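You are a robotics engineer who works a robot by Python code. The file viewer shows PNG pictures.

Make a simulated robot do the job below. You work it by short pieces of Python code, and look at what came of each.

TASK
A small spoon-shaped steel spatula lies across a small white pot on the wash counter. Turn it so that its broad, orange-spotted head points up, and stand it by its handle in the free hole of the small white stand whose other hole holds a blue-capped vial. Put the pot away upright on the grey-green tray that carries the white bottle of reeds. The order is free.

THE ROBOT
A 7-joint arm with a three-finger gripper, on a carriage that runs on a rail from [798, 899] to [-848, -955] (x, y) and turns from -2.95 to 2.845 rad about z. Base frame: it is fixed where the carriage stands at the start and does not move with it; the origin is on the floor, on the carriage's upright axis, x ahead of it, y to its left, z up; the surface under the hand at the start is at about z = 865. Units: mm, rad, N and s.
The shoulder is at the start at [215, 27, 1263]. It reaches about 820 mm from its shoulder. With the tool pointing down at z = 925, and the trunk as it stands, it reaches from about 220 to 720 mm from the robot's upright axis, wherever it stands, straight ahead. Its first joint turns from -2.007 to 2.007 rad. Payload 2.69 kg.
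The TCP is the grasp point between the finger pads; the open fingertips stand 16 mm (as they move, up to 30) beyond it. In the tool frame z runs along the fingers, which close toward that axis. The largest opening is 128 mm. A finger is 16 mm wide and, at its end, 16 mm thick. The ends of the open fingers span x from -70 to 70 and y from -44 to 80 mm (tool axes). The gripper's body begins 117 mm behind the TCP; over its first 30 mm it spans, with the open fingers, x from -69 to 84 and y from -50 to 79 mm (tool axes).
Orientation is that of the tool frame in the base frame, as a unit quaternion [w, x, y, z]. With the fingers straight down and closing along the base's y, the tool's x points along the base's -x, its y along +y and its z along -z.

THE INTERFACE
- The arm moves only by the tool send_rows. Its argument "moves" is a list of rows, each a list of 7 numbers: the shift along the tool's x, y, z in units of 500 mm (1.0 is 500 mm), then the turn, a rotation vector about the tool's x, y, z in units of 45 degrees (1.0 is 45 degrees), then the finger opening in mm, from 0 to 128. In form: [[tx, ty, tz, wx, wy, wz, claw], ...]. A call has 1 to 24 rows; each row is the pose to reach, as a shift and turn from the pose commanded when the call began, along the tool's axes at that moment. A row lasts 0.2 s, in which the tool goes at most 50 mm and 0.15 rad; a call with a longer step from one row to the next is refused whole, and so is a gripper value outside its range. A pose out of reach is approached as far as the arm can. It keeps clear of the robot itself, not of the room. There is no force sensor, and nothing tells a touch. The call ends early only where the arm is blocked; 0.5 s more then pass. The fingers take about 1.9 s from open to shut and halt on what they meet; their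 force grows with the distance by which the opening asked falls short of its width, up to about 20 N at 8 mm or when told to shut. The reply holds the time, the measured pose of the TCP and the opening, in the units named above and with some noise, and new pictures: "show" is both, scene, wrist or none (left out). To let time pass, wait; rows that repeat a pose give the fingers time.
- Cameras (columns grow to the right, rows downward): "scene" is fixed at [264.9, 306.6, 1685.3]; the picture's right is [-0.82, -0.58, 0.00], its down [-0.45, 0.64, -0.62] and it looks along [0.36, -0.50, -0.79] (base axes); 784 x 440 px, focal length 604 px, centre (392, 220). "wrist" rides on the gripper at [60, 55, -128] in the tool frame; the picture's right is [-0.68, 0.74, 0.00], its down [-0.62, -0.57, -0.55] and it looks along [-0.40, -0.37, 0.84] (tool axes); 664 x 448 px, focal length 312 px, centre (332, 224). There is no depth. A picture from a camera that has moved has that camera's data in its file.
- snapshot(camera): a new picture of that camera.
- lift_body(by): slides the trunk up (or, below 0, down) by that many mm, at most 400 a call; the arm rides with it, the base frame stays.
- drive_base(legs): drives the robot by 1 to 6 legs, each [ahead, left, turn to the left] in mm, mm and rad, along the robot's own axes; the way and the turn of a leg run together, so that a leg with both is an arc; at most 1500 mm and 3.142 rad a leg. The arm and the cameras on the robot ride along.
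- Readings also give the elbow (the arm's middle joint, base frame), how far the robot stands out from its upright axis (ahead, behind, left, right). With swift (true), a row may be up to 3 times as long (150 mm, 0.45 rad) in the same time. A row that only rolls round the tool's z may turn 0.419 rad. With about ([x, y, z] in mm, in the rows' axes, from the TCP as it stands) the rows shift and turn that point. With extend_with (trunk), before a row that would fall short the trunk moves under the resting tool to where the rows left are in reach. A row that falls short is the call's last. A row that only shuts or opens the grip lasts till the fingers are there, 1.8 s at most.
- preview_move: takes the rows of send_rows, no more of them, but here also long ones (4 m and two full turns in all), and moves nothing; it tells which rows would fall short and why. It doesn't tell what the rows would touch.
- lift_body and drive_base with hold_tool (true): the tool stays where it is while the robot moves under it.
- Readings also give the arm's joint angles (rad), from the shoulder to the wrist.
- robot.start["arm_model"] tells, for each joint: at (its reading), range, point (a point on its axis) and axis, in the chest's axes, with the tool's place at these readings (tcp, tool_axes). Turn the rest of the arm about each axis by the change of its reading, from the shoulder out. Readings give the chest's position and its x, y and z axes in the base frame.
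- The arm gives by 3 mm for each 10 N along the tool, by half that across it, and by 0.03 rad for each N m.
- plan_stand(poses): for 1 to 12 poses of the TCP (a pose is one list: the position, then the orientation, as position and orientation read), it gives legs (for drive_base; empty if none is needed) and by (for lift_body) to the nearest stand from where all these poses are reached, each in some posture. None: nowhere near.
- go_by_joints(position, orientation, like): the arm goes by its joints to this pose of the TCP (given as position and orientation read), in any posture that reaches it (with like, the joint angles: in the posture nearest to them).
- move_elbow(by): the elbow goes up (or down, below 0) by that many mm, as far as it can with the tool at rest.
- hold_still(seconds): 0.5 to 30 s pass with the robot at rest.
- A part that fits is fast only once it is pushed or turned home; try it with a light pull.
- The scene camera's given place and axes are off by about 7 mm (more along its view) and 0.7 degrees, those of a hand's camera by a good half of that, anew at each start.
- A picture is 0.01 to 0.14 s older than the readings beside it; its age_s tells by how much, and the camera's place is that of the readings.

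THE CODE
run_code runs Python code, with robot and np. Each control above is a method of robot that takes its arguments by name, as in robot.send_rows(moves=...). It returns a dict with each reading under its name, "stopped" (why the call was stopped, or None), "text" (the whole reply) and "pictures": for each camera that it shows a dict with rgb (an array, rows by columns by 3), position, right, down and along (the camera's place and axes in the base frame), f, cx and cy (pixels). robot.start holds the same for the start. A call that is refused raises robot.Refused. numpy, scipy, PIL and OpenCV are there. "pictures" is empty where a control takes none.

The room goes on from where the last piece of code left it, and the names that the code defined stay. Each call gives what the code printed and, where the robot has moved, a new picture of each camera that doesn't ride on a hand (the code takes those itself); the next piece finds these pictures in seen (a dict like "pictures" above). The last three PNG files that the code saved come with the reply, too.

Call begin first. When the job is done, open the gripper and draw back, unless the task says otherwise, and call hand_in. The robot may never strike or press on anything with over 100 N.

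Request:
begin()

```text
The code runs in /workdir/runs/start0.
time: 0.0
position: [580.9, 107.3, 1168.1]
orientation: [0.0, 0.0, 1.0, -0.001]
gripper_width: 128.3
joint angles: [-0.169, -0.051, 0.44, 1.623, -0.353, 1.271, -0.133]
elbow: [360.6, 59.9, 1529.2]
trunk travel left (down, up): [-900.0, 90.0]
robot x, y, heading: [-1.0, 1.6, 0.004]
stands out: [1029.0, 1078.0, 1137.0, 1193.0]
chest position: [-1.4, -0.7, 1283.7]
chest axes: [[1.0, 0.0, 0.0], [0.0, 1.0, 0.0], [0.0, 0.0, 1.0]]
at 0 s; pictures: scene
```

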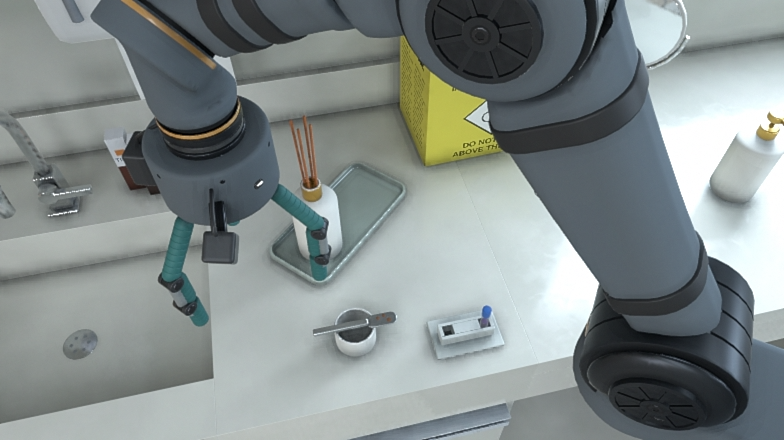

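```python
import json
print({k:(v if k!='pictures' else list(v.keys())) for k,v in robot.start.items()})
from PIL import Image
def save(img,name,scale=1,box=None):
    im=Image.fromarray(np.asarray(img).astype(np.uint8))
    if box: im=im.crop(box)
    if scale!=1: im=im.resize((int(im.width*scale),int(im.height*scale)),Image.LANCZOS)
    im.save(name)
r=robot.snapshot(camera='wrist')
print(r['text'])
w0=r['pictures']['wrist']
print({k:v for k,v in w0.items() if k!='rgb'})
save(w0['rgb'],'w0.png',2)
r=robot.snapshot(camera='scene')
s0=r['pictures']['scene']
print({k:v for k,v in s0.items() if k!='rgb'})
save(s0['rgb'],'s0.png',5,(260,240,530,390))
```

```text
{'stopped': None, 'text': 'time: 0.0\nposition: [580.9, 107.3, 1168.1]\norientation: [0.0, 0.0, 1.0, -0.001]\ngripper_width: 128.3\njoint angles: [-0.169, -0.051, 0.44, 1.623, -0.353, 1.271, -0.133]\nelbow: [360.6, 59.9, 1529.2]\ntrunk travel left (down, up): [-900.0, 90.0]\nrobot x, y, heading: [-1.0, 1.6, 0.004]\nstands out: [1029.0, 1078.0, 1137.0, 1193.0]\nchest position: [-1.4, -0.7, 1283.7]\nchest axes: [[1.0, 0.0, 0.0], [0.0, 1.0, 0.0], [0.0, 0.0, 1.0]]', 'time': 0.0, 'position': [580.9, 107.3, 1168.1], 'orientation': [0.0, 0.0, 1.0, -0.001], 'gripper_width': 128.3, 'joint angles': [-0.169, -0.051, 0.44, 1.623, -0.353, 1.271, -0.133], 'elbow': [360.6, 59.9, 1529.2], 'trunk travel left (down, up)': [-900.0, 90.0], 'robot x, y, heading': [-1.0, 1.6, 0.004], 'stands out': [1029.0, 1078.0, 1137.0, 1193.0], 'chest position': [-1.4, -0.7, 1283.7], 'chest axes': [[1.0, 0.0, 0.0], [0.0, 1.0, 0.0], [0.0, 0.0, 1.0]], 'pictures': ['scene', 'wrist'], 'arm_model': {'at': [-0.16965, -0.05027, 0.43965, 1.62246, -0.35325, 1.27077, -0.13352], 'range': [[-1.95477, 1.95477], [-2.35619, 2.35619], [-0.31416, 2.70526], [0.03491,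 2.56563], [-2.86234, 2.86234], [-2.86234, 2.86234], [-3.00197, 3.00197]], 'point': [[60.0, 0.0, -100.0], [214.8, 26.5, -20.0], [214.8, 26.5, 0.0], [365.0, 60.1, 245.0], [445.4, 78.1, 240.7], [581.8, 108.6, 165.9], [581.8, 108.6, 95.9]], 'axis': [[0.0, 0.0, -1.0], [0.0, 0.0, -1.0], [-0.2182, 0.9759, 0.0], [-0.2182, 0.9759, 0.0], [0.8605, 0.1924, -0.4718], [0.1152, 0.8582, -0.5002], [-0.0001, 0.0, -1.0]], 'slides': [False, False, False, False, False, False, False], 'tcp': [581.8, 108.6, -114.1], 'tool_axes': [[-1.0, -0.0001, 0.0001], [-0.0001, 1.0, 0.0], [-0.0001, 0.0, -1.0]]}}
taken
{'position': array([ 521.5,  163.3, 1295.8]), 'right': array([6.764e-01, 7.365e-01, 2.000e-04]), 'down': array([ 0.6158, -0.5658,  0.5482]), 'along': array([ 0.4039, -0.3708, -0.8363]), 'f': 312.5, 'cx': 332.0, 'cy': 224.0, 'age_s': 0.101}
{'position': array([ 264.9,  306.6, 1685.3]), 'right': array([-0.8168, -0.5769,  0.    ]), 'down': array([-0.454 ,  0.6428, -0.617 ]), 'along': array([ 0.356, -0.504, -0.787]), 'f': 604.4, 'cx': 392.0, 'cy': 220.0, 'age_s': 0.104}
at 0 s; pictures: w0.png, s0.png
```

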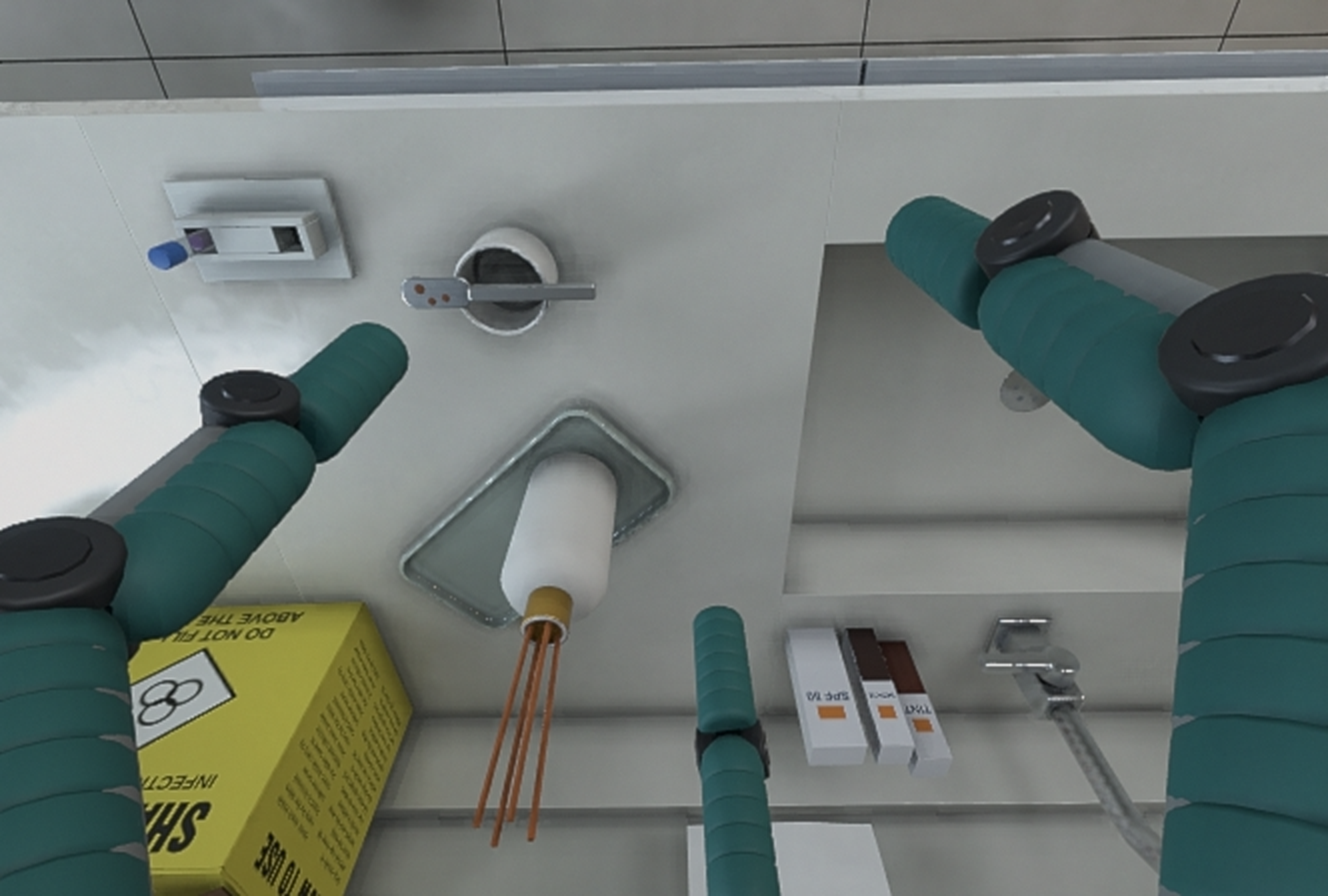

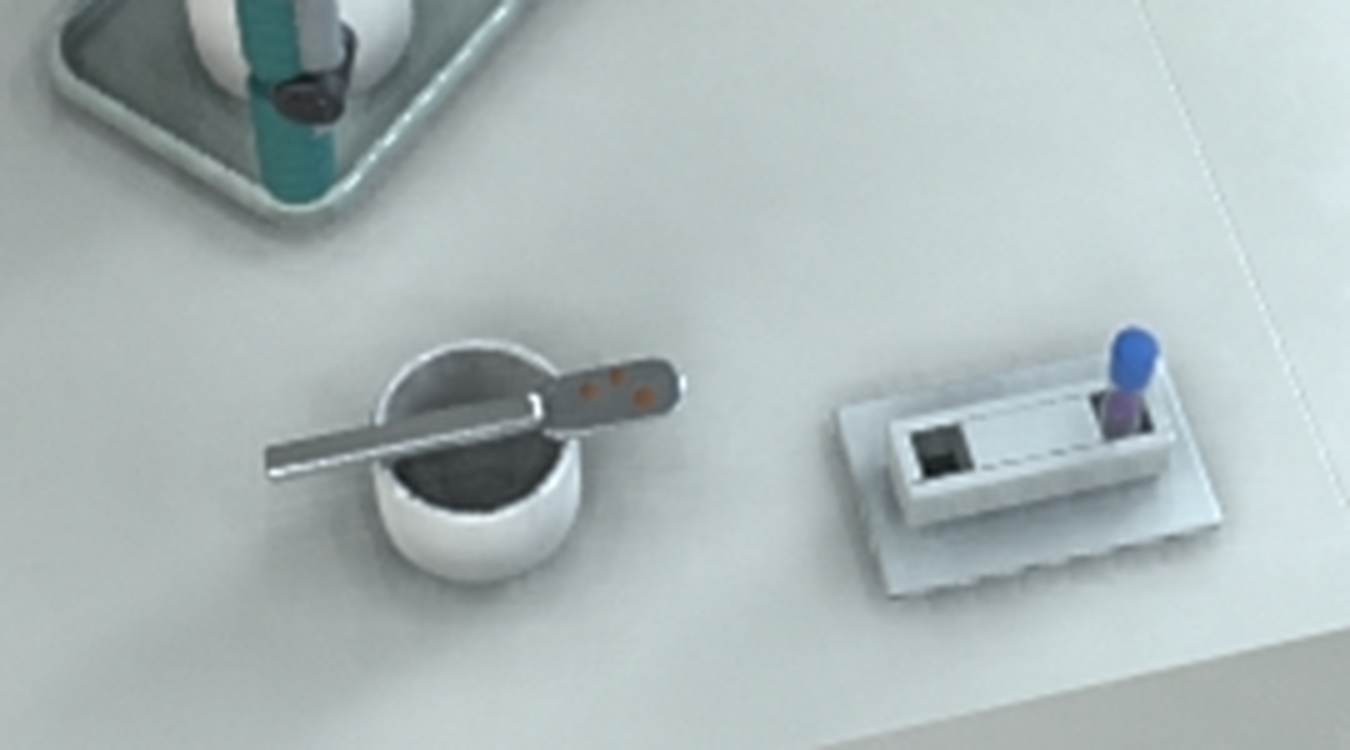

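```python
from scipy.spatial.transform import Rotation as Rot
np.set_printoptions(precision=2,suppress=True)
def ray(c,u,v):
    d=np.array(c['along'])+np.array(c['right'])*(u-c['cx'])/c['f']+np.array(c['down'])*(v-c['cy'])/c['f']
    return np.array(c['position'],float),d/np.linalg.norm(d)
def onz(c,u,v,z):
    p,d=ray(c,u,v); return p+d*(z-p[2])/d[2]
def proj(c,P):
    q=np.asarray(P,float)-c['position']; z=q@np.array(c['along'])
    return np.stack([c['cx']+c['f']*(q@np.array(c['right']))/z,c['cy']+c['f']*(q@np.array(c['down']))/z],-1)
def tri(obs):
    A=np.zeros((3,3));b=np.zeros(3)
    for c,u,v in obs:
        p,d=ray(c,u,v);M=np.eye(3)-np.outer(d,d);A+=M;b+=M@p
    P=np.linalg.solve(A,b)
    return P,[ (proj(c,P)-[u,v]).round(1).tolist() for c,u,v in obs]
S=lambda x,y:(s0,260+x/5,240+y/5)
W=lambda x,y:(w0,x/2,y/2)
for n,a,b in [('handle end',S(268,460),W(595,291)),('head tip',S(685,385),W(402,292)),('neck',S(540,408),W(470,292)),('hole',S(940,450),W(288,239)),('cap',S(1135,345),W(162,257)),('base1',S(890,595),W(328,178)),('base2',S(1220,522),W(164,182)),('base3',S(836,410),W(353,277)),('potrim',S(477,428),W(503,290)),('sink',(s0,213,379),W(824,244)),('bottle',(s0,311,185),W(545,628))]:
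    print(n,*tri([a,b]))
for u,v in [(0,103),(600,95),(1328,88)]: print(onz(*W(u,v),865))
for u,v in [(402,565),(578,402),(678,487),(500,630)]: print('tray',onz(*W(u,v),875))
for u,v in [(270,252),(320,284),(408,190),(358,162)]: print('tray',onz(s0,u,v,875))
```

```text
handle end [591.16  39.21 906.96] [[-0.2, 0.2], [-0.2, 0.2]]
head tip [507.98 -50.61 907.19] [[0.2, -0.6], [0.3, -0.6]]
neck [537.53 -19.37 907.41] [[0.0, -0.1], [0.1, -0.1]]
hole [439.09 -81.76 894.22] [[0.1, -0.6], [0.3, -0.5]]
cap [ 402.86 -122.46  932.22] [[-0.0, -0.1], [0.0, -0.0]]
base1 [431.52 -45.16 868.  ] [[-0.1, 0.1], [-0.1, 0.2]]
base2 [ 363.91 -119.34  873.8 ] [[0.1, -0.6], [0.3, -0.6]]
base3 [477.55 -87.43 869.29] [[0.2, -0.7], [0.3, -0.6]]
potrim [551.67  -6.99 898.43] [[-0.0, 0.1], [-0.1, 0.1]]
sink [683.52 163.83 856.33] [[-0.6, -0.1], [-0.6, -0.1]]
bottle [ 694.45  -96.94 1032.8 ] [[-1.0, -1.0], [-1.0, -1.4]]
[ 273.93 -154.73  865.  ]
[516.55 115.69 865.  ]
[808.66 439.15 865.  ]
tray [ 656.63 -287.15  875.  ]
tray [648.94 -43.34 875.  ]
tray [761.51 -41.1  875.  ]
tray [ 773.8 -289.9  875. ]
tray [756.06 -42.88 875.  ]
tray [650.14 -42.5  875.  ]
tray [ 647.26 -283.87  875.  ]
tray [ 760.92 -287.08  875.  ]
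at 0 s; pictures: none, as the robot has not moved
```

```python
def q2R(q): return Rot.from_quat([q[1],q[2],q[3],q[0]]).as_matrix()
def R2q(R):
    q=Rot.from_matrix(R).as_quat(); return [float(q[3]),float(q[0]),float(q[1]),float(q[2])]
st={'p':np.array(robot.start['position']),'R':q2R(robot.start['orientation']),'g':128.0,'last':robot.start}
def brief(r):
    R=q2R(r['orientation'])
    print('t',r['time'],'pos',r['position'],'err',(np.array(r['position'])-st['p']),'rot err deg',np.degrees(Rot.from_matrix(R@st['R'].T).as_rotvec()),'g',r['gripper_width'],'stopped',r['stopped'],'\n  J',r['joint angles'],'elbow',r['elbow'])
def mkrows(p,R,g,step=30,ang=0.12,p0=None,R0=None):
    p0=st['p'] if p0 is None else p0; R0=st['R'] if R0 is None else R0
    dp=R0.T@(np.asarray(p,float)-p0); rv=Rot.from_matrix(R0.T@R).as_rotvec()
    n=max(1,int(np.ceil(max(np.linalg.norm(dp)/step,np.linalg.norm(rv)/ang))))
    return [[*map(float,dp*k/n/500),*map(float,rv*k/n/(np.pi/4)),float(g)] for k in range(1,n+1)]
def move(p=None,R=None,g=None,step=30,ang=0.12,show='none',quiet=False):
    p=st['p'].copy() if p is None else np.asarray(p,float); R=st['R'].copy() if R is None else R; g=st['g'] if g is None else g
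    while True:
        rows=mkrows(p,R,g,step,ang); fin=len(rows)<=24; rows=rows[:24]
        r=robot.send_rows(moves=rows,show=show if fin else 'none')
        l=np.array(rows[-1]); st['p']=st['p']+st['R']@(l[:3]*500); st['R']=st['R']@Rot.from_rotvec(l[3:6]*np.pi/4).as_matrix(); st['g']=g; st['last']=r
        if r['stopped']:
            print('STOPPED',r['text']); st['p']=np.array(r['position']); st['R']=q2R(r['orientation']); return r
        if fin: break
    if not quiet: brief(r)
    return r
def snap(cam):
    c=robot.snapshot(camera=cam)['pictures'][cam]; return c
G={}
for g in [60,25,8]:
    r=move(g=g); G[g]=(snap('wrist'),snap('scene'))
a=np.hstack([G[g][0]['rgb'] for g in [60,25,8]]); save(a,'a.png',1)
a=np.hstack([G[g][1]['rgb'][150:370,130:350] for g in [60,25,8]]); save(a,'b.png',3)
print(r['text'])
```

```text
t 1.1 pos [580.7, 107.5, 1168.0] err [-0.2  0.2 -0.1] rot err deg [0.   0.   0.11] g 60.1 stopped None 
  J [-0.169, -0.051, 0.44, 1.623, -0.353, 1.271, -0.134] elbow [360.6, 59.9, 1529.2]
t 2.1 pos [580.7, 107.5, 1168.0] err [-0.2  0.2 -0.1] rot err deg [0.   0.   0.11] g 24.8 stopped None 
  J [-0.169, -0.051, 0.44, 1.623, -0.353, 1.271, -0.134] elbow [360.6, 59.9, 1529.2]
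t 2.8 pos [580.7, 107.5, 1168.0] err [-0.2  0.2 -0.1] rot err deg [0.   0.   0.11] g 7.9 stopped None 
  J [-0.169, -0.051, 0.44, 1.623, -0.353, 1.271, -0.134] elbow [360.6, 59.9, 1529.2]
time: 2.8
position: [580.7, 107.5, 1168.0]
orientation: [0.0, -0.001, 1.0, -0.001]
gripper_width: 7.9
joint angles: [-0.169, -0.051, 0.44, 1.623, -0.353, 1.271, -0.134]
elbow: [360.6, 59.9, 1529.2]
joints allow a turn about the tool's z of: [3.316, -2.967]
trunk travel left (down, up): [-900.0, 90.0]
robot x, y, heading: [-1.0, 1.6, 0.004]
stands out: [1029.0, 1078.0, 1137.0, 1193.0]
chest position: [-1.4, -0.7, 1283.7]
chest axes: [[1.0, 0.0, 0.0], [0.0, 1.0, 0.0], [0.0, 0.0, 1.0]]
at 3 s; pictures: scene, a.png, b.png
```

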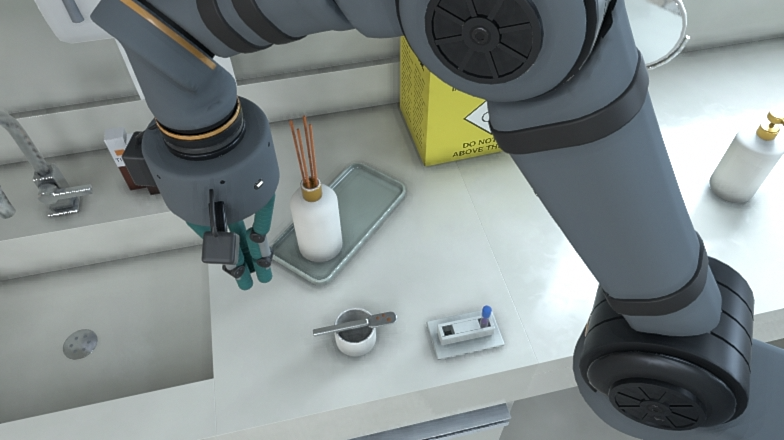

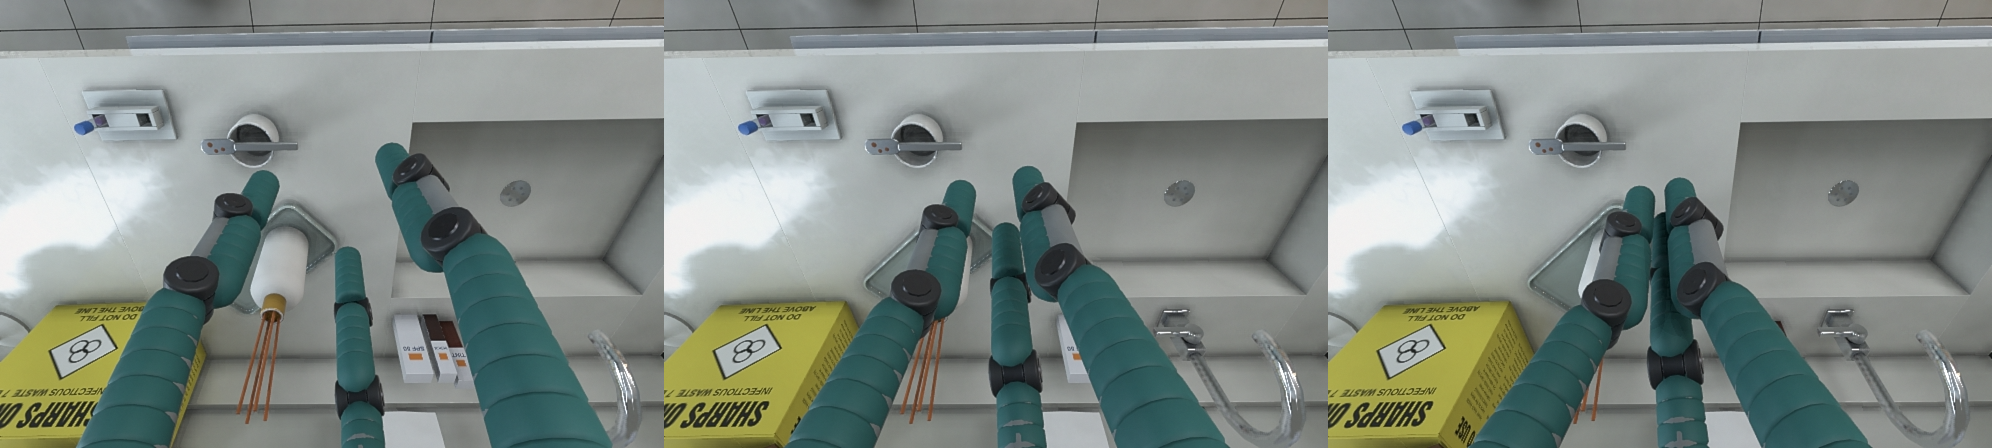

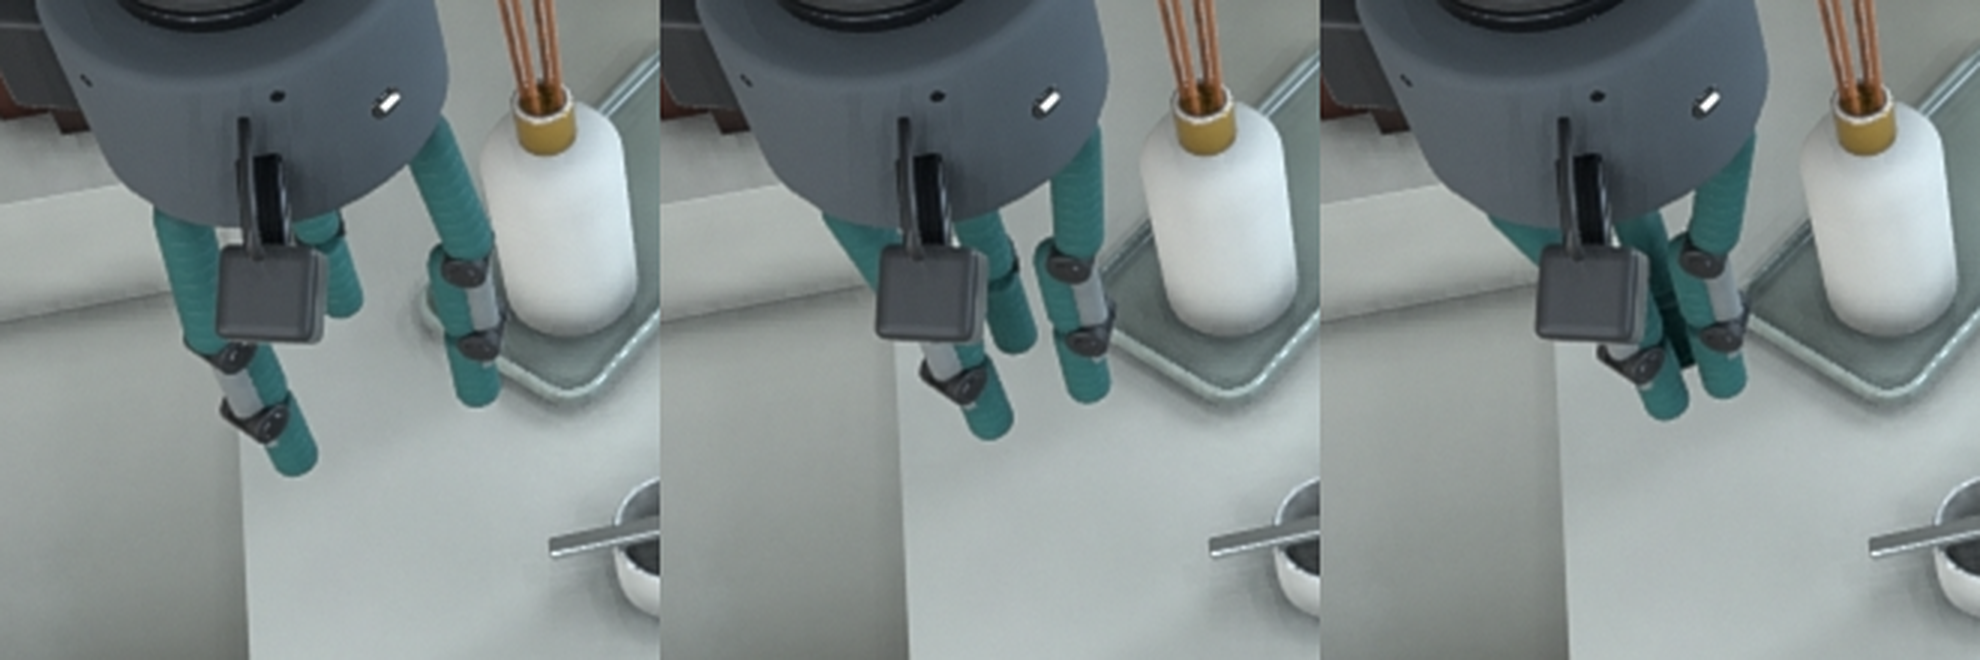

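```python
Rd=np.diag([-1.,1,-1])
def Rz(a): return Rot.from_euler('z',a,degrees=True).as_matrix()
def Rax(ax,a): ax=np.array(ax,float); return Rot.from_rotvec(ax/np.linalg.norm(ax)*np.radians(a)).as_matrix()
a=np.hstack([G[g][0]['rgb'][130:330,200:470] for g in [25,8]]); save(a,'a.png',3.5)
e=np.array([0.669,0.743,0]);e/=np.linalg.norm(e); n=np.array([e[1],-e[0],0]); Z=np.array([0,0,1.])
r=move(g=128)
r=move(p=[540,20,1010],step=35)
w1=snap('wrist'); save(w1['rgb'],'w1.png',2)
```

```text
t 4.5 pos [580.7, 107.5, 1168.0] err [-0.2  0.2 -0.1] rot err deg [0.   0.   0.11] g 127.7 stopped None 
  J [-0.169, -0.051, 0.44, 1.623, -0.353, 1.271, -0.134] elbow [360.6, 59.9, 1529.2]
t 6.3 pos [539.4, 21.5, 1011.3] err [-0.6  1.5  1.3] rot err deg [0.   0.   0.11] g 127.7 stopped None 
  J [-0.061, 0.024, 0.642, 2.098, -0.117, 0.464, -0.084] elbow [416.3, 16.0, 1490.8]
at 6 s; pictures: scene, a.png, w1.png
```

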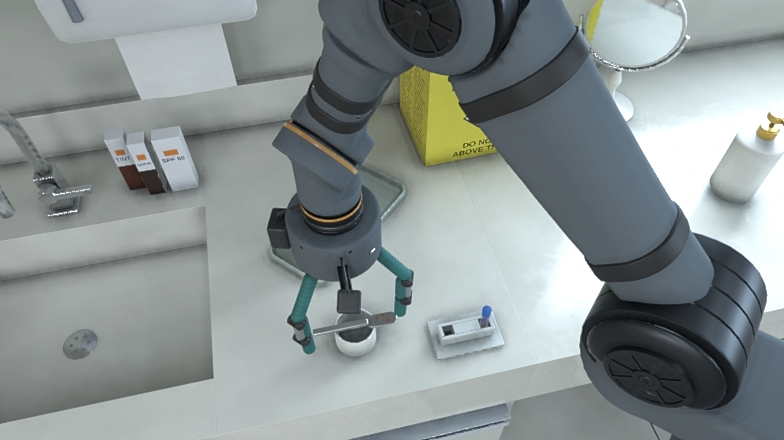

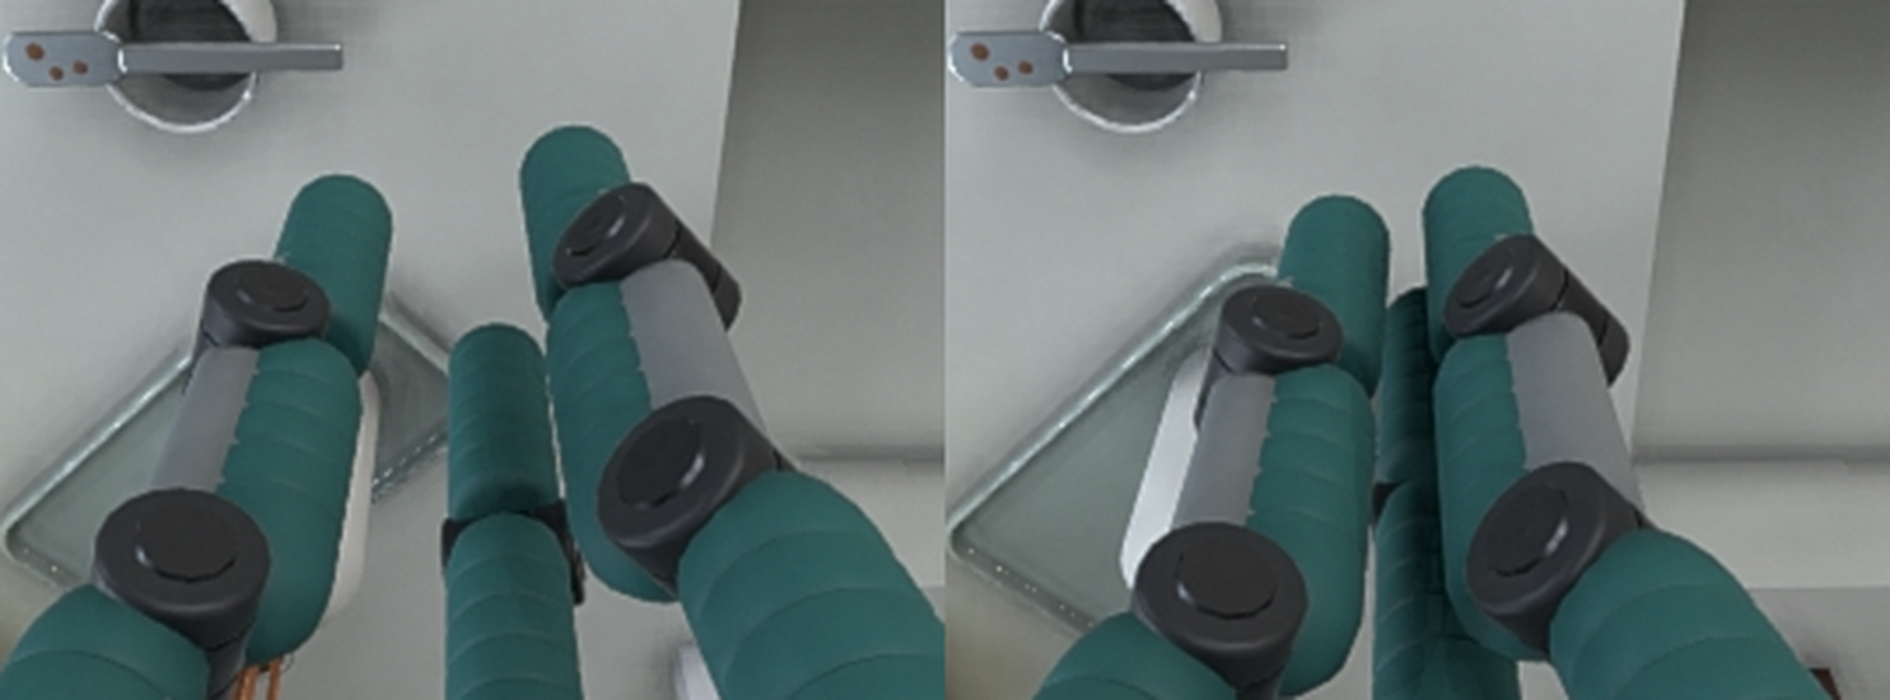

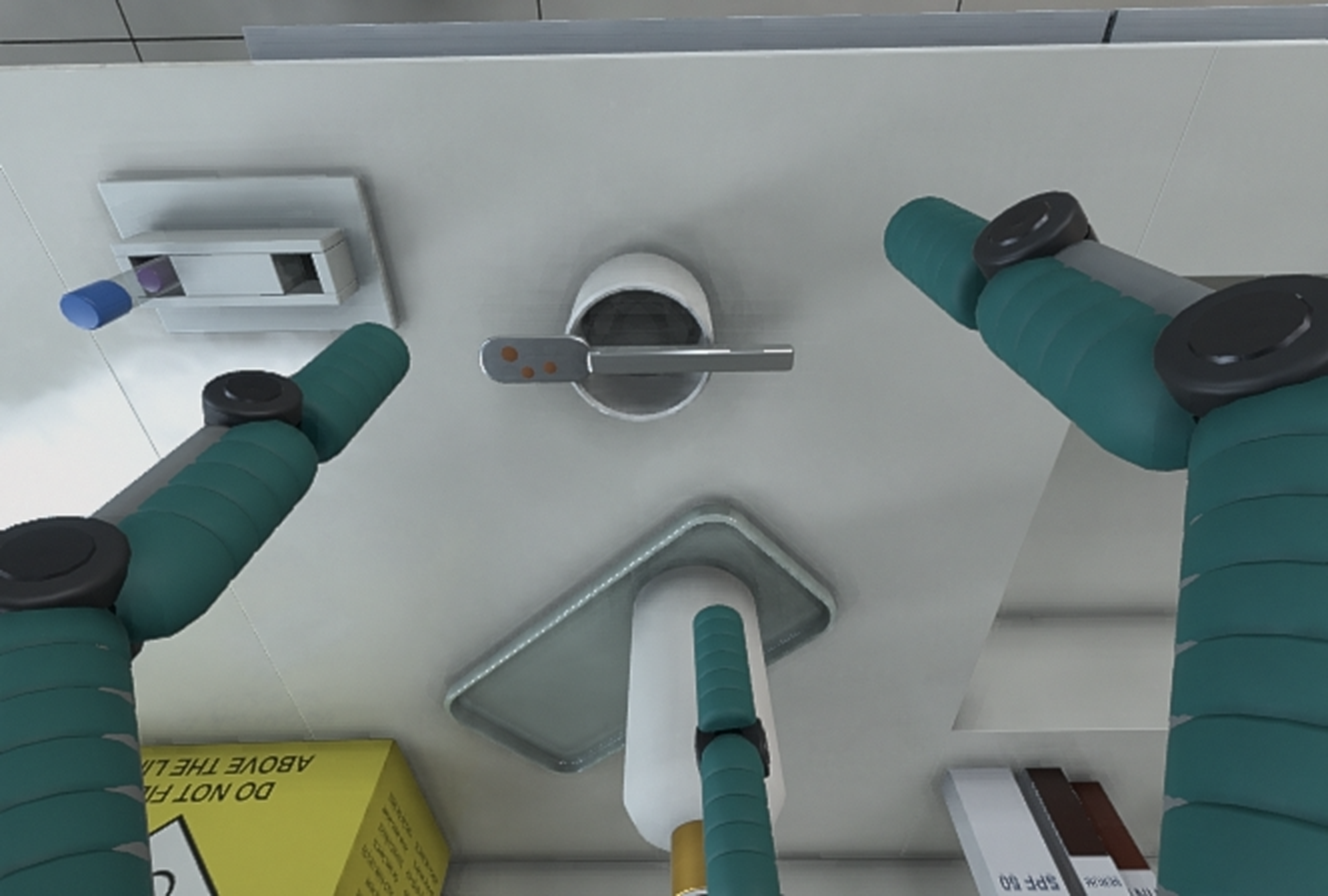

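```python
r=move(p=[552,0,955],step=25)
w2=snap('wrist'); save(w2['rgb'],'w2.png',4,(180,80,480,280))
r=move(p=[540,20,1010],step=30)
R1=Rax(e,-30)@Rd
print(R1[:,2])
r=move(p=np.array([551,-7,985.])-25*n,R=R1,step=25)
w3=snap('wrist'); save(w3['rgb'],'w3.png',2)
```

```text
t 7.4 pos [551.0, 1.0, 954.2] err [-1.   1.  -0.8] rot err deg [ 0.11  0.34 -0.  ] g 127.7 stopped None 
  J [-0.03, 0.04, 0.838, 2.025, -0.08, 0.326, -0.094] elbow [456.5, 1.8, 1449.8]
t 8.2 pos [541.6, 21.5, 1009.5] err [ 1.6  1.5 -0.5] rot err deg [ 0.11 -0.11  0.11] g 127.7 stopped None 
  J [-0.061, 0.023, 0.646, 2.096, -0.119, 0.461, -0.079] elbow [418.9, 17.1, 1488.3]
[ 0.37 -0.33 -0.87]
t 9.9 pos [534.3, 10.9, 985.5] err [1.88 1.17 0.5 ] rot err deg [ 0.35 -0.07  0.08] g 127.7 stopped None 
  J [-1.534, 1.679, 0.909, 1.852, -1.887, 0.328, 1.522] elbow [311.4, 119.7, 1434.2]
at 10 s; pictures: scene, w2.png, w3.png
```

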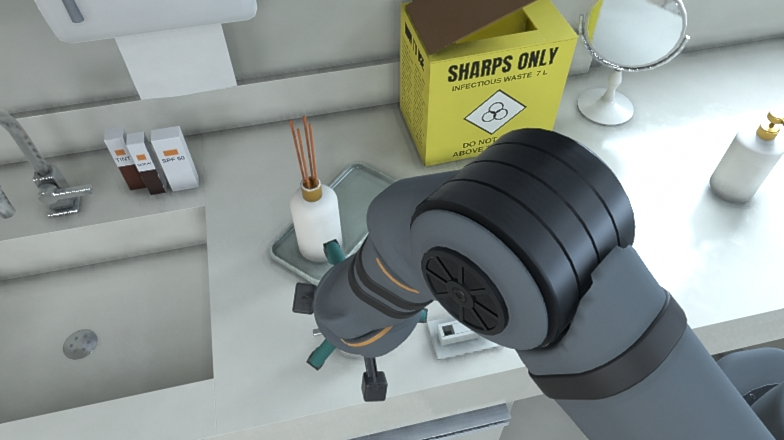

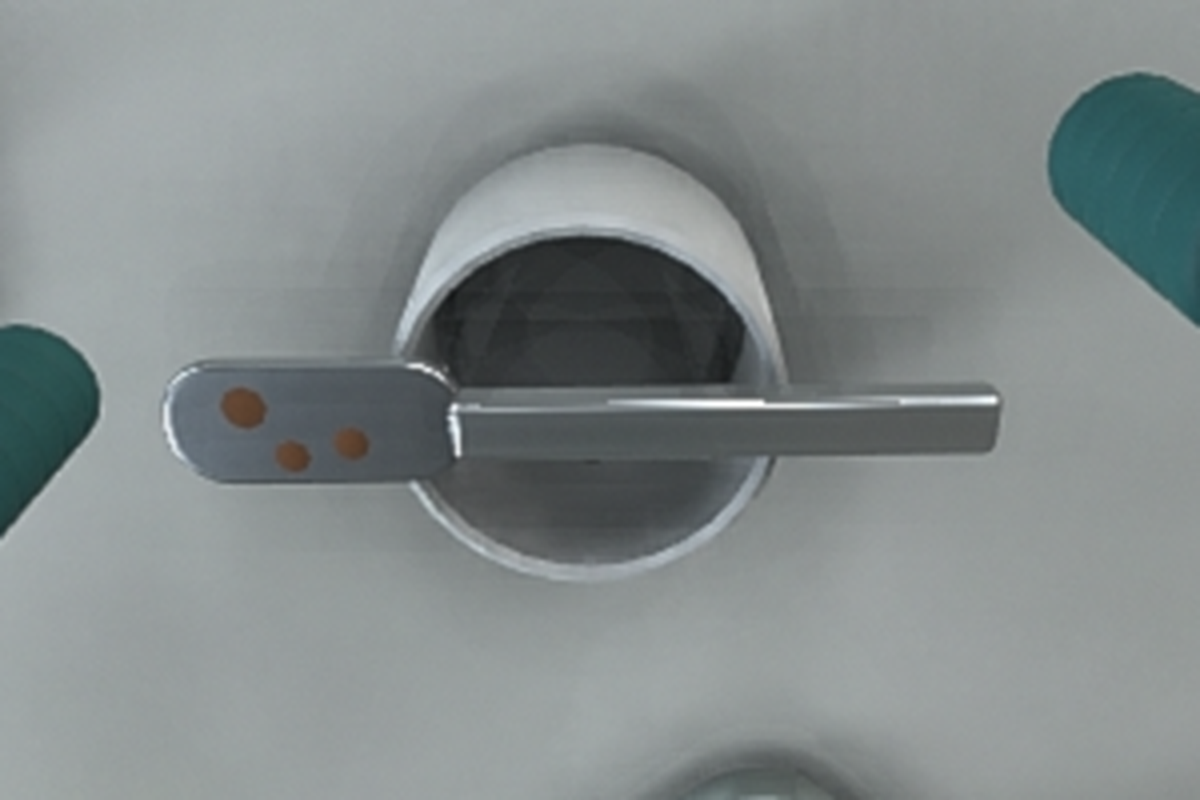

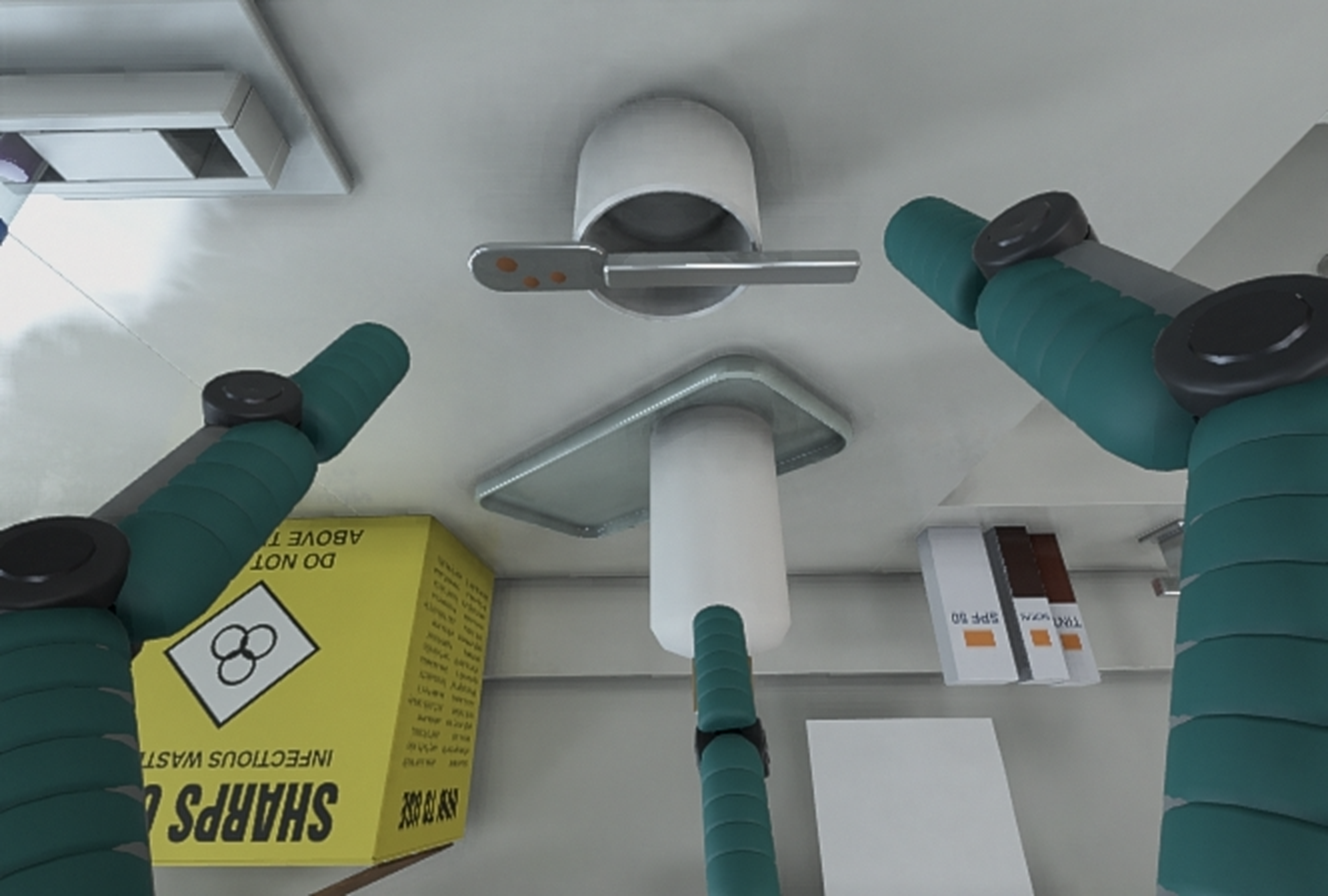

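```python
import cv2
from PIL import ImageDraw
def zoom(c,box,sc,name,pts=None,lines=None,grid=True,gam=1.0):
    im=np.asarray(c['rgb']).astype(np.float32)
    if gam!=1: im=255*(im/255)**gam
    im=Image.fromarray(im.astype(np.uint8)).crop(box); im=im.resize((im.width*sc,im.height*sc),Image.BICUBIC)
    d=ImageDraw.Draw(im)
    T=lambda uv:((uv[0]-box[0])*sc,(uv[1]-box[1])*sc)
    if grid:
        for u in range((box[0]//10+1)*10,box[2],10): d.line([T((u,box[1])),T((u,box[1]+1.5))],fill='yellow'); d.text(T((u,box[1]+1.5)),str(u),fill='yellow')
        for v in range((box[1]//10+1)*10,box[3],10): d.line([T((box[0],v)),T((box[0]+1.5,v))],fill='yellow'); d.text(T((box[0]+1.5,v)),str(v),fill='yellow')
    if pts is not None:
        for P in pts:
            x,y=T(proj(c,P)); d.ellipse([x-2,y-2,x+2,y+2],outline='red')
    if lines is not None:
        for L in lines:
            d.line([T(x) for x in proj(c,np.array(L))],fill='red',width=1)
    im.save(name)
zoom(w3,(225,40,445,170),7,'a.png')
zoom(w2,(215,105,435,235),7,'b.png')
zoom(w1,(230,110,410,220),8,'c.png')
```

```text
at 10 s; pictures: a.png, b.png, c.png
```

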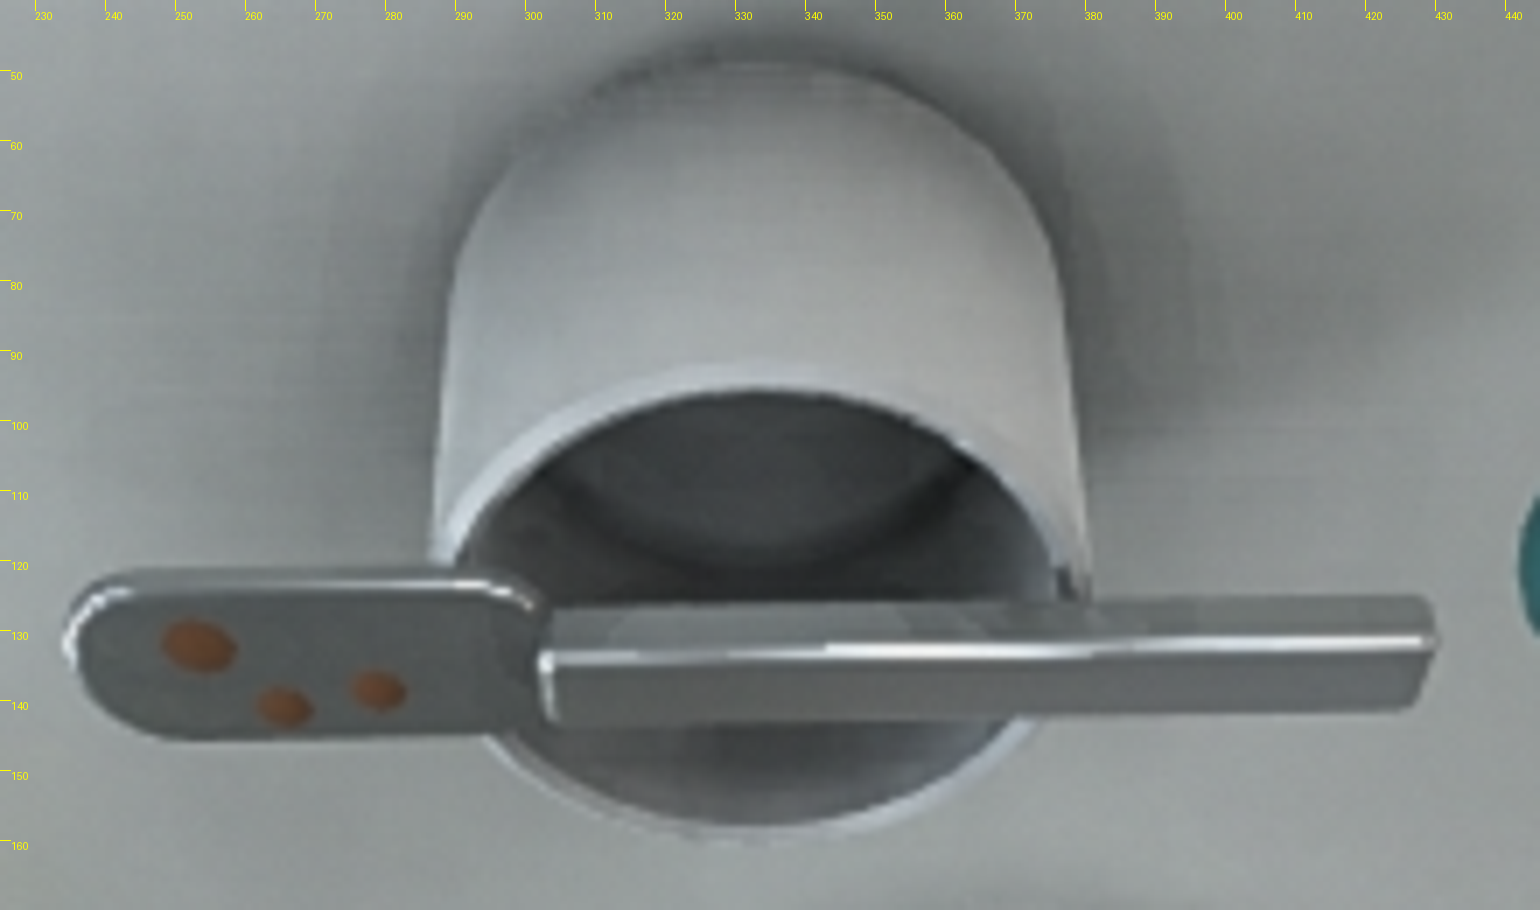

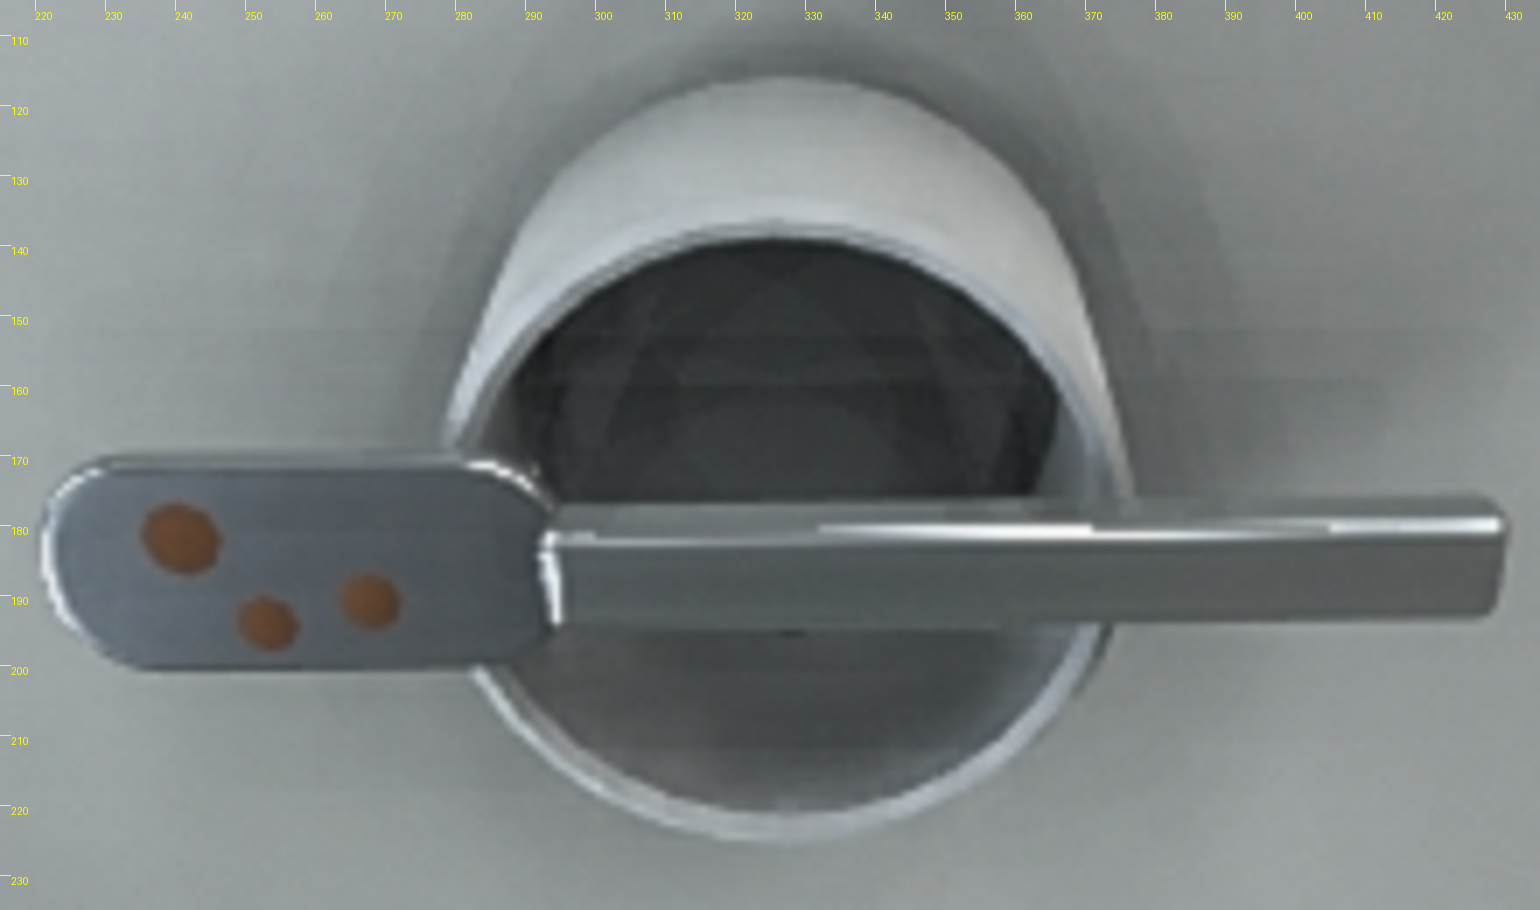

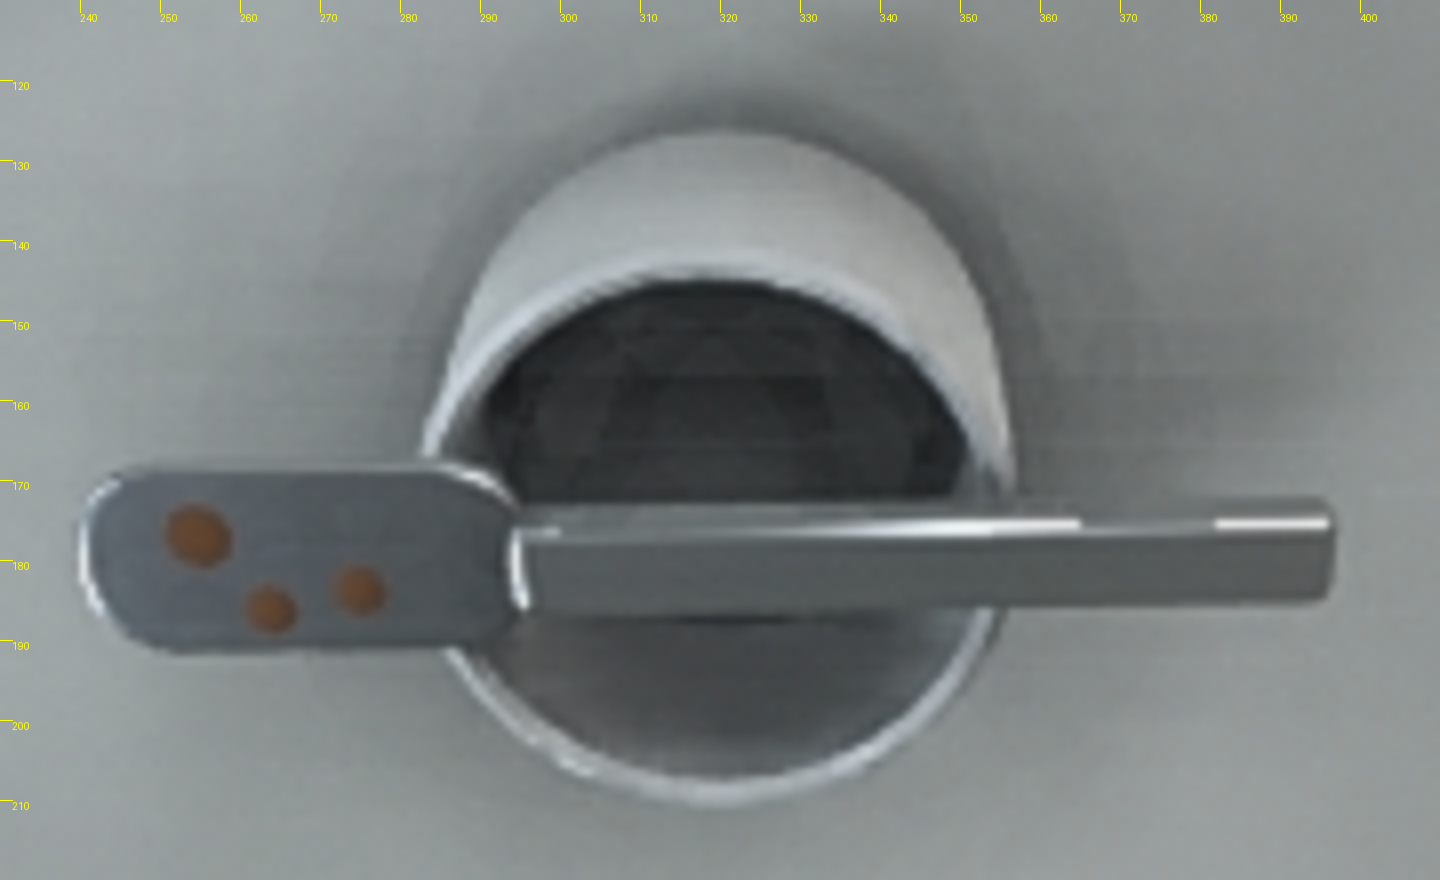

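```python
from scipy.optimize import least_squares
from scipy import ndimage as ndi
def spots(c,P=None,rad=30):
    im=c['rgb'].astype(float); 
    s=(im[...,0]-im[...,2])
    if P is None: P=np.array([520,-37,906.])
    u,v=proj(c,P); yy,xx=np.mgrid[:s.shape[0],:s.shape[1]]
    m=(s>18)&((xx+.5-u)**2+(yy+.5-v)**2<rad**2)
    lab,k=ndi.label(m); out=[]
    for i in range(1,k+1):
        mm=lab==i
        if mm.sum()<2: continue
        w=(s*mm); out.append(((w*(xx+.5)).sum()/w.sum(),(w*(yy+.5)).sum()/w.sum(),mm.sum()))
    out.sort(key=lambda o:onz(c,o[0],o[1],906)@e)
    return out
views=[w0,w1,w2,w3]
sp=[spots(c) for c in views]
for s_ in sp: print(np.array(s_))
for i in range(3):
    P,res=tri([(c,s_[i][0],s_[i][1]) for c,s_ in zip(views,sp)]); print(P,P@e,P@n,res)
A=lambda x,y:(w3,225+x/7,40+y/7); B=lambda x,y:(w2,215+x/7,105+y/7); C=lambda x,y:(w1,230+x/8,110+y/8)
for nm,o in [('end far top',[A(1415,710),B(1495,617),C(1330,601)]),('end near top',[A(1437,640),B(1506,525),C(1336,524)]),('end near bottom',[A(1428,595),B(1495,494),C(1328,497)]),('neck near top',[A(541,657),B(543,540),C(512,533)]),('neck far top',[A(549,722),B(553,630),C(522,615)]),('rim near in',[A(762,387),B(780,236),C(712,277)]),('rim far in',[A(762,826),B(785,815),C(715,783)])]:
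    P,res=tri(o); print(nm,P,'e,n',round(P@e,1),round(P@n,1),res)
AM=robot.start['arm_model']
JP=np.array(AM['point']);JA=np.array(AM['axis']);JA/=np.linalg.norm(JA,axis=1)[:,None];J0=np.array(AM['at']);JR=np.array(AM['range'])
def fk(q,chest=None,cR=None,pts=False):
    chest=np.array(st['last']['chest position']) if chest is None else chest
    cR=np.array(st['last']['chest axes']).T if cR is None else cR
    R=cR.copy();t=np.array(chest,float);ps=[]
    for i in range(7):
        ps.append(R@JP[i]+t)
        Ri=Rot.from_rotvec(JA[i]*(q[i]-J0[i])).as_matrix()
        t=t+R@(JP[i]-Ri@JP[i]);R=R@Ri
    p=R@np.array(AM['tcp'])+t;Rt=R@np.array(AM['tool_axes']).T
    return (p,Rt,np.array(ps)) if pts else (p,Rt)
print(fk(st['last']['joint angles'],pts=True),st['last']['position'],st['last']['text'])
```

```text
[[209.67 144.42   8.  ]
 [216.01 150.5    2.  ]
 [222.96 149.01   4.  ]]
[[254.77 177.07  40.  ]
 [263.95 186.34  25.  ]
 [274.88 183.75  25.  ]]
[[240.92 181.97  78.  ]
 [253.08 194.13  42.  ]
 [267.79 190.88  49.  ]]
[[253.29 132.32  59.  ]
 [265.53 141.11  32.  ]
 [278.85 138.59  34.  ]]
[515.98 -40.84 908.18] 314.91169916015616 410.77272772637247 [[1.2, 0.7], [-0.8, -1.4], [-1.0, -0.3], [-0.2, 1.0]]
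[526.2  -41.29 908.84] 321.4097914203278 418.67126474716594 [[1.1, 0.7], [-0.7, -1.4], [-0.8, -0.5], [-0.2, 1.1]]
[530.92 -33.1  908.55] 330.65085308840924 416.6989390595847 [[1.1, 0.6], [-0.5, -1.3], [-0.9, -0.4], [-0.4, 1.1]]
end far top [598.76  39.47 910.33] e,n 430.0 418.6 [[-1.5, 0.3], [-0.4, 0.2], [1.4, -0.6]]
end near top [592.8   44.88 909.05] e,n 430.0 410.5 [[-1.7, 0.4], [-0.3, 0.5], [1.5, -0.8]]
end near bottom [592.27  45.31 904.12] e,n 430.0 409.8 [[-1.3, 0.4], [-0.7, 0.5], [1.5, -0.8]]
neck near top [537.93 -17.39 908.63] e,n 347.0 411.4 [[-0.3, 0.0], [0.1, 0.4], [0.2, -0.3]]
neck far top [544.72 -23.3  908.54] e,n 347.2 420.4 [[0.0, -0.0], [0.1, 0.6], [-0.0, -0.4]]
rim near in [534.23  13.87 900.63] e,n 367.8 387.7 [[-0.7, 0.2], [-0.1, 1.0], [0.6, -0.9]]
rim far in [575.13 -23.87 903.31] e,n 367.1 443.4 [[-1.1, 0.1], [-0.4, 0.4], [1.3, -0.4]]
(array([532.6 ,  10.91, 986.09]), array([[-0.93,  0.06,  0.37],
       [-0.07,  0.94, -0.33],
       [-0.37, -0.33, -0.87]]), array([[  58.96,   -0.62, 1183.68],
       [  64.8 ,  156.34, 1263.66],
       [  64.81,  156.34, 1283.66],
       [ 310.35,  120.51, 1432.45],
       [ 370.01,  111.81, 1376.13],
       [ 428.21,  103.27, 1228.93],
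       [ 454.3 ,   80.19, 1168.21]])) [534.3, 10.9, 985.5] time: 9.9
position: [534.3, 10.9, 985.5]
orientation: [0.193, 0.0, 0.966, -0.17]
gripper_width: 127.7
joint angles: [-1.534, 1.679, 0.909, 1.852, -1.887, 0.328, 1.522]
elbow: [311.4, 119.7, 1434.2]
joints allow a turn about the tool's z of: [1.745, -5.411]
trunk travel left (down, up): [-900.0, 90.0]
robot x, y, heading: [-1.0, 1.6, 0.004]
stands out: [1029.0, 1078.0, 1137.0, 1193.0]
chest position: [-1.0, -0.6, 1283.7]
chest axes: [[1.0, -0.0001, -0.0004], [0.0001, 1.0, -0.0001], [0.0004, 0.0001, 1.0]]
at 10 s; pictures: none, as the robot has not moved
```

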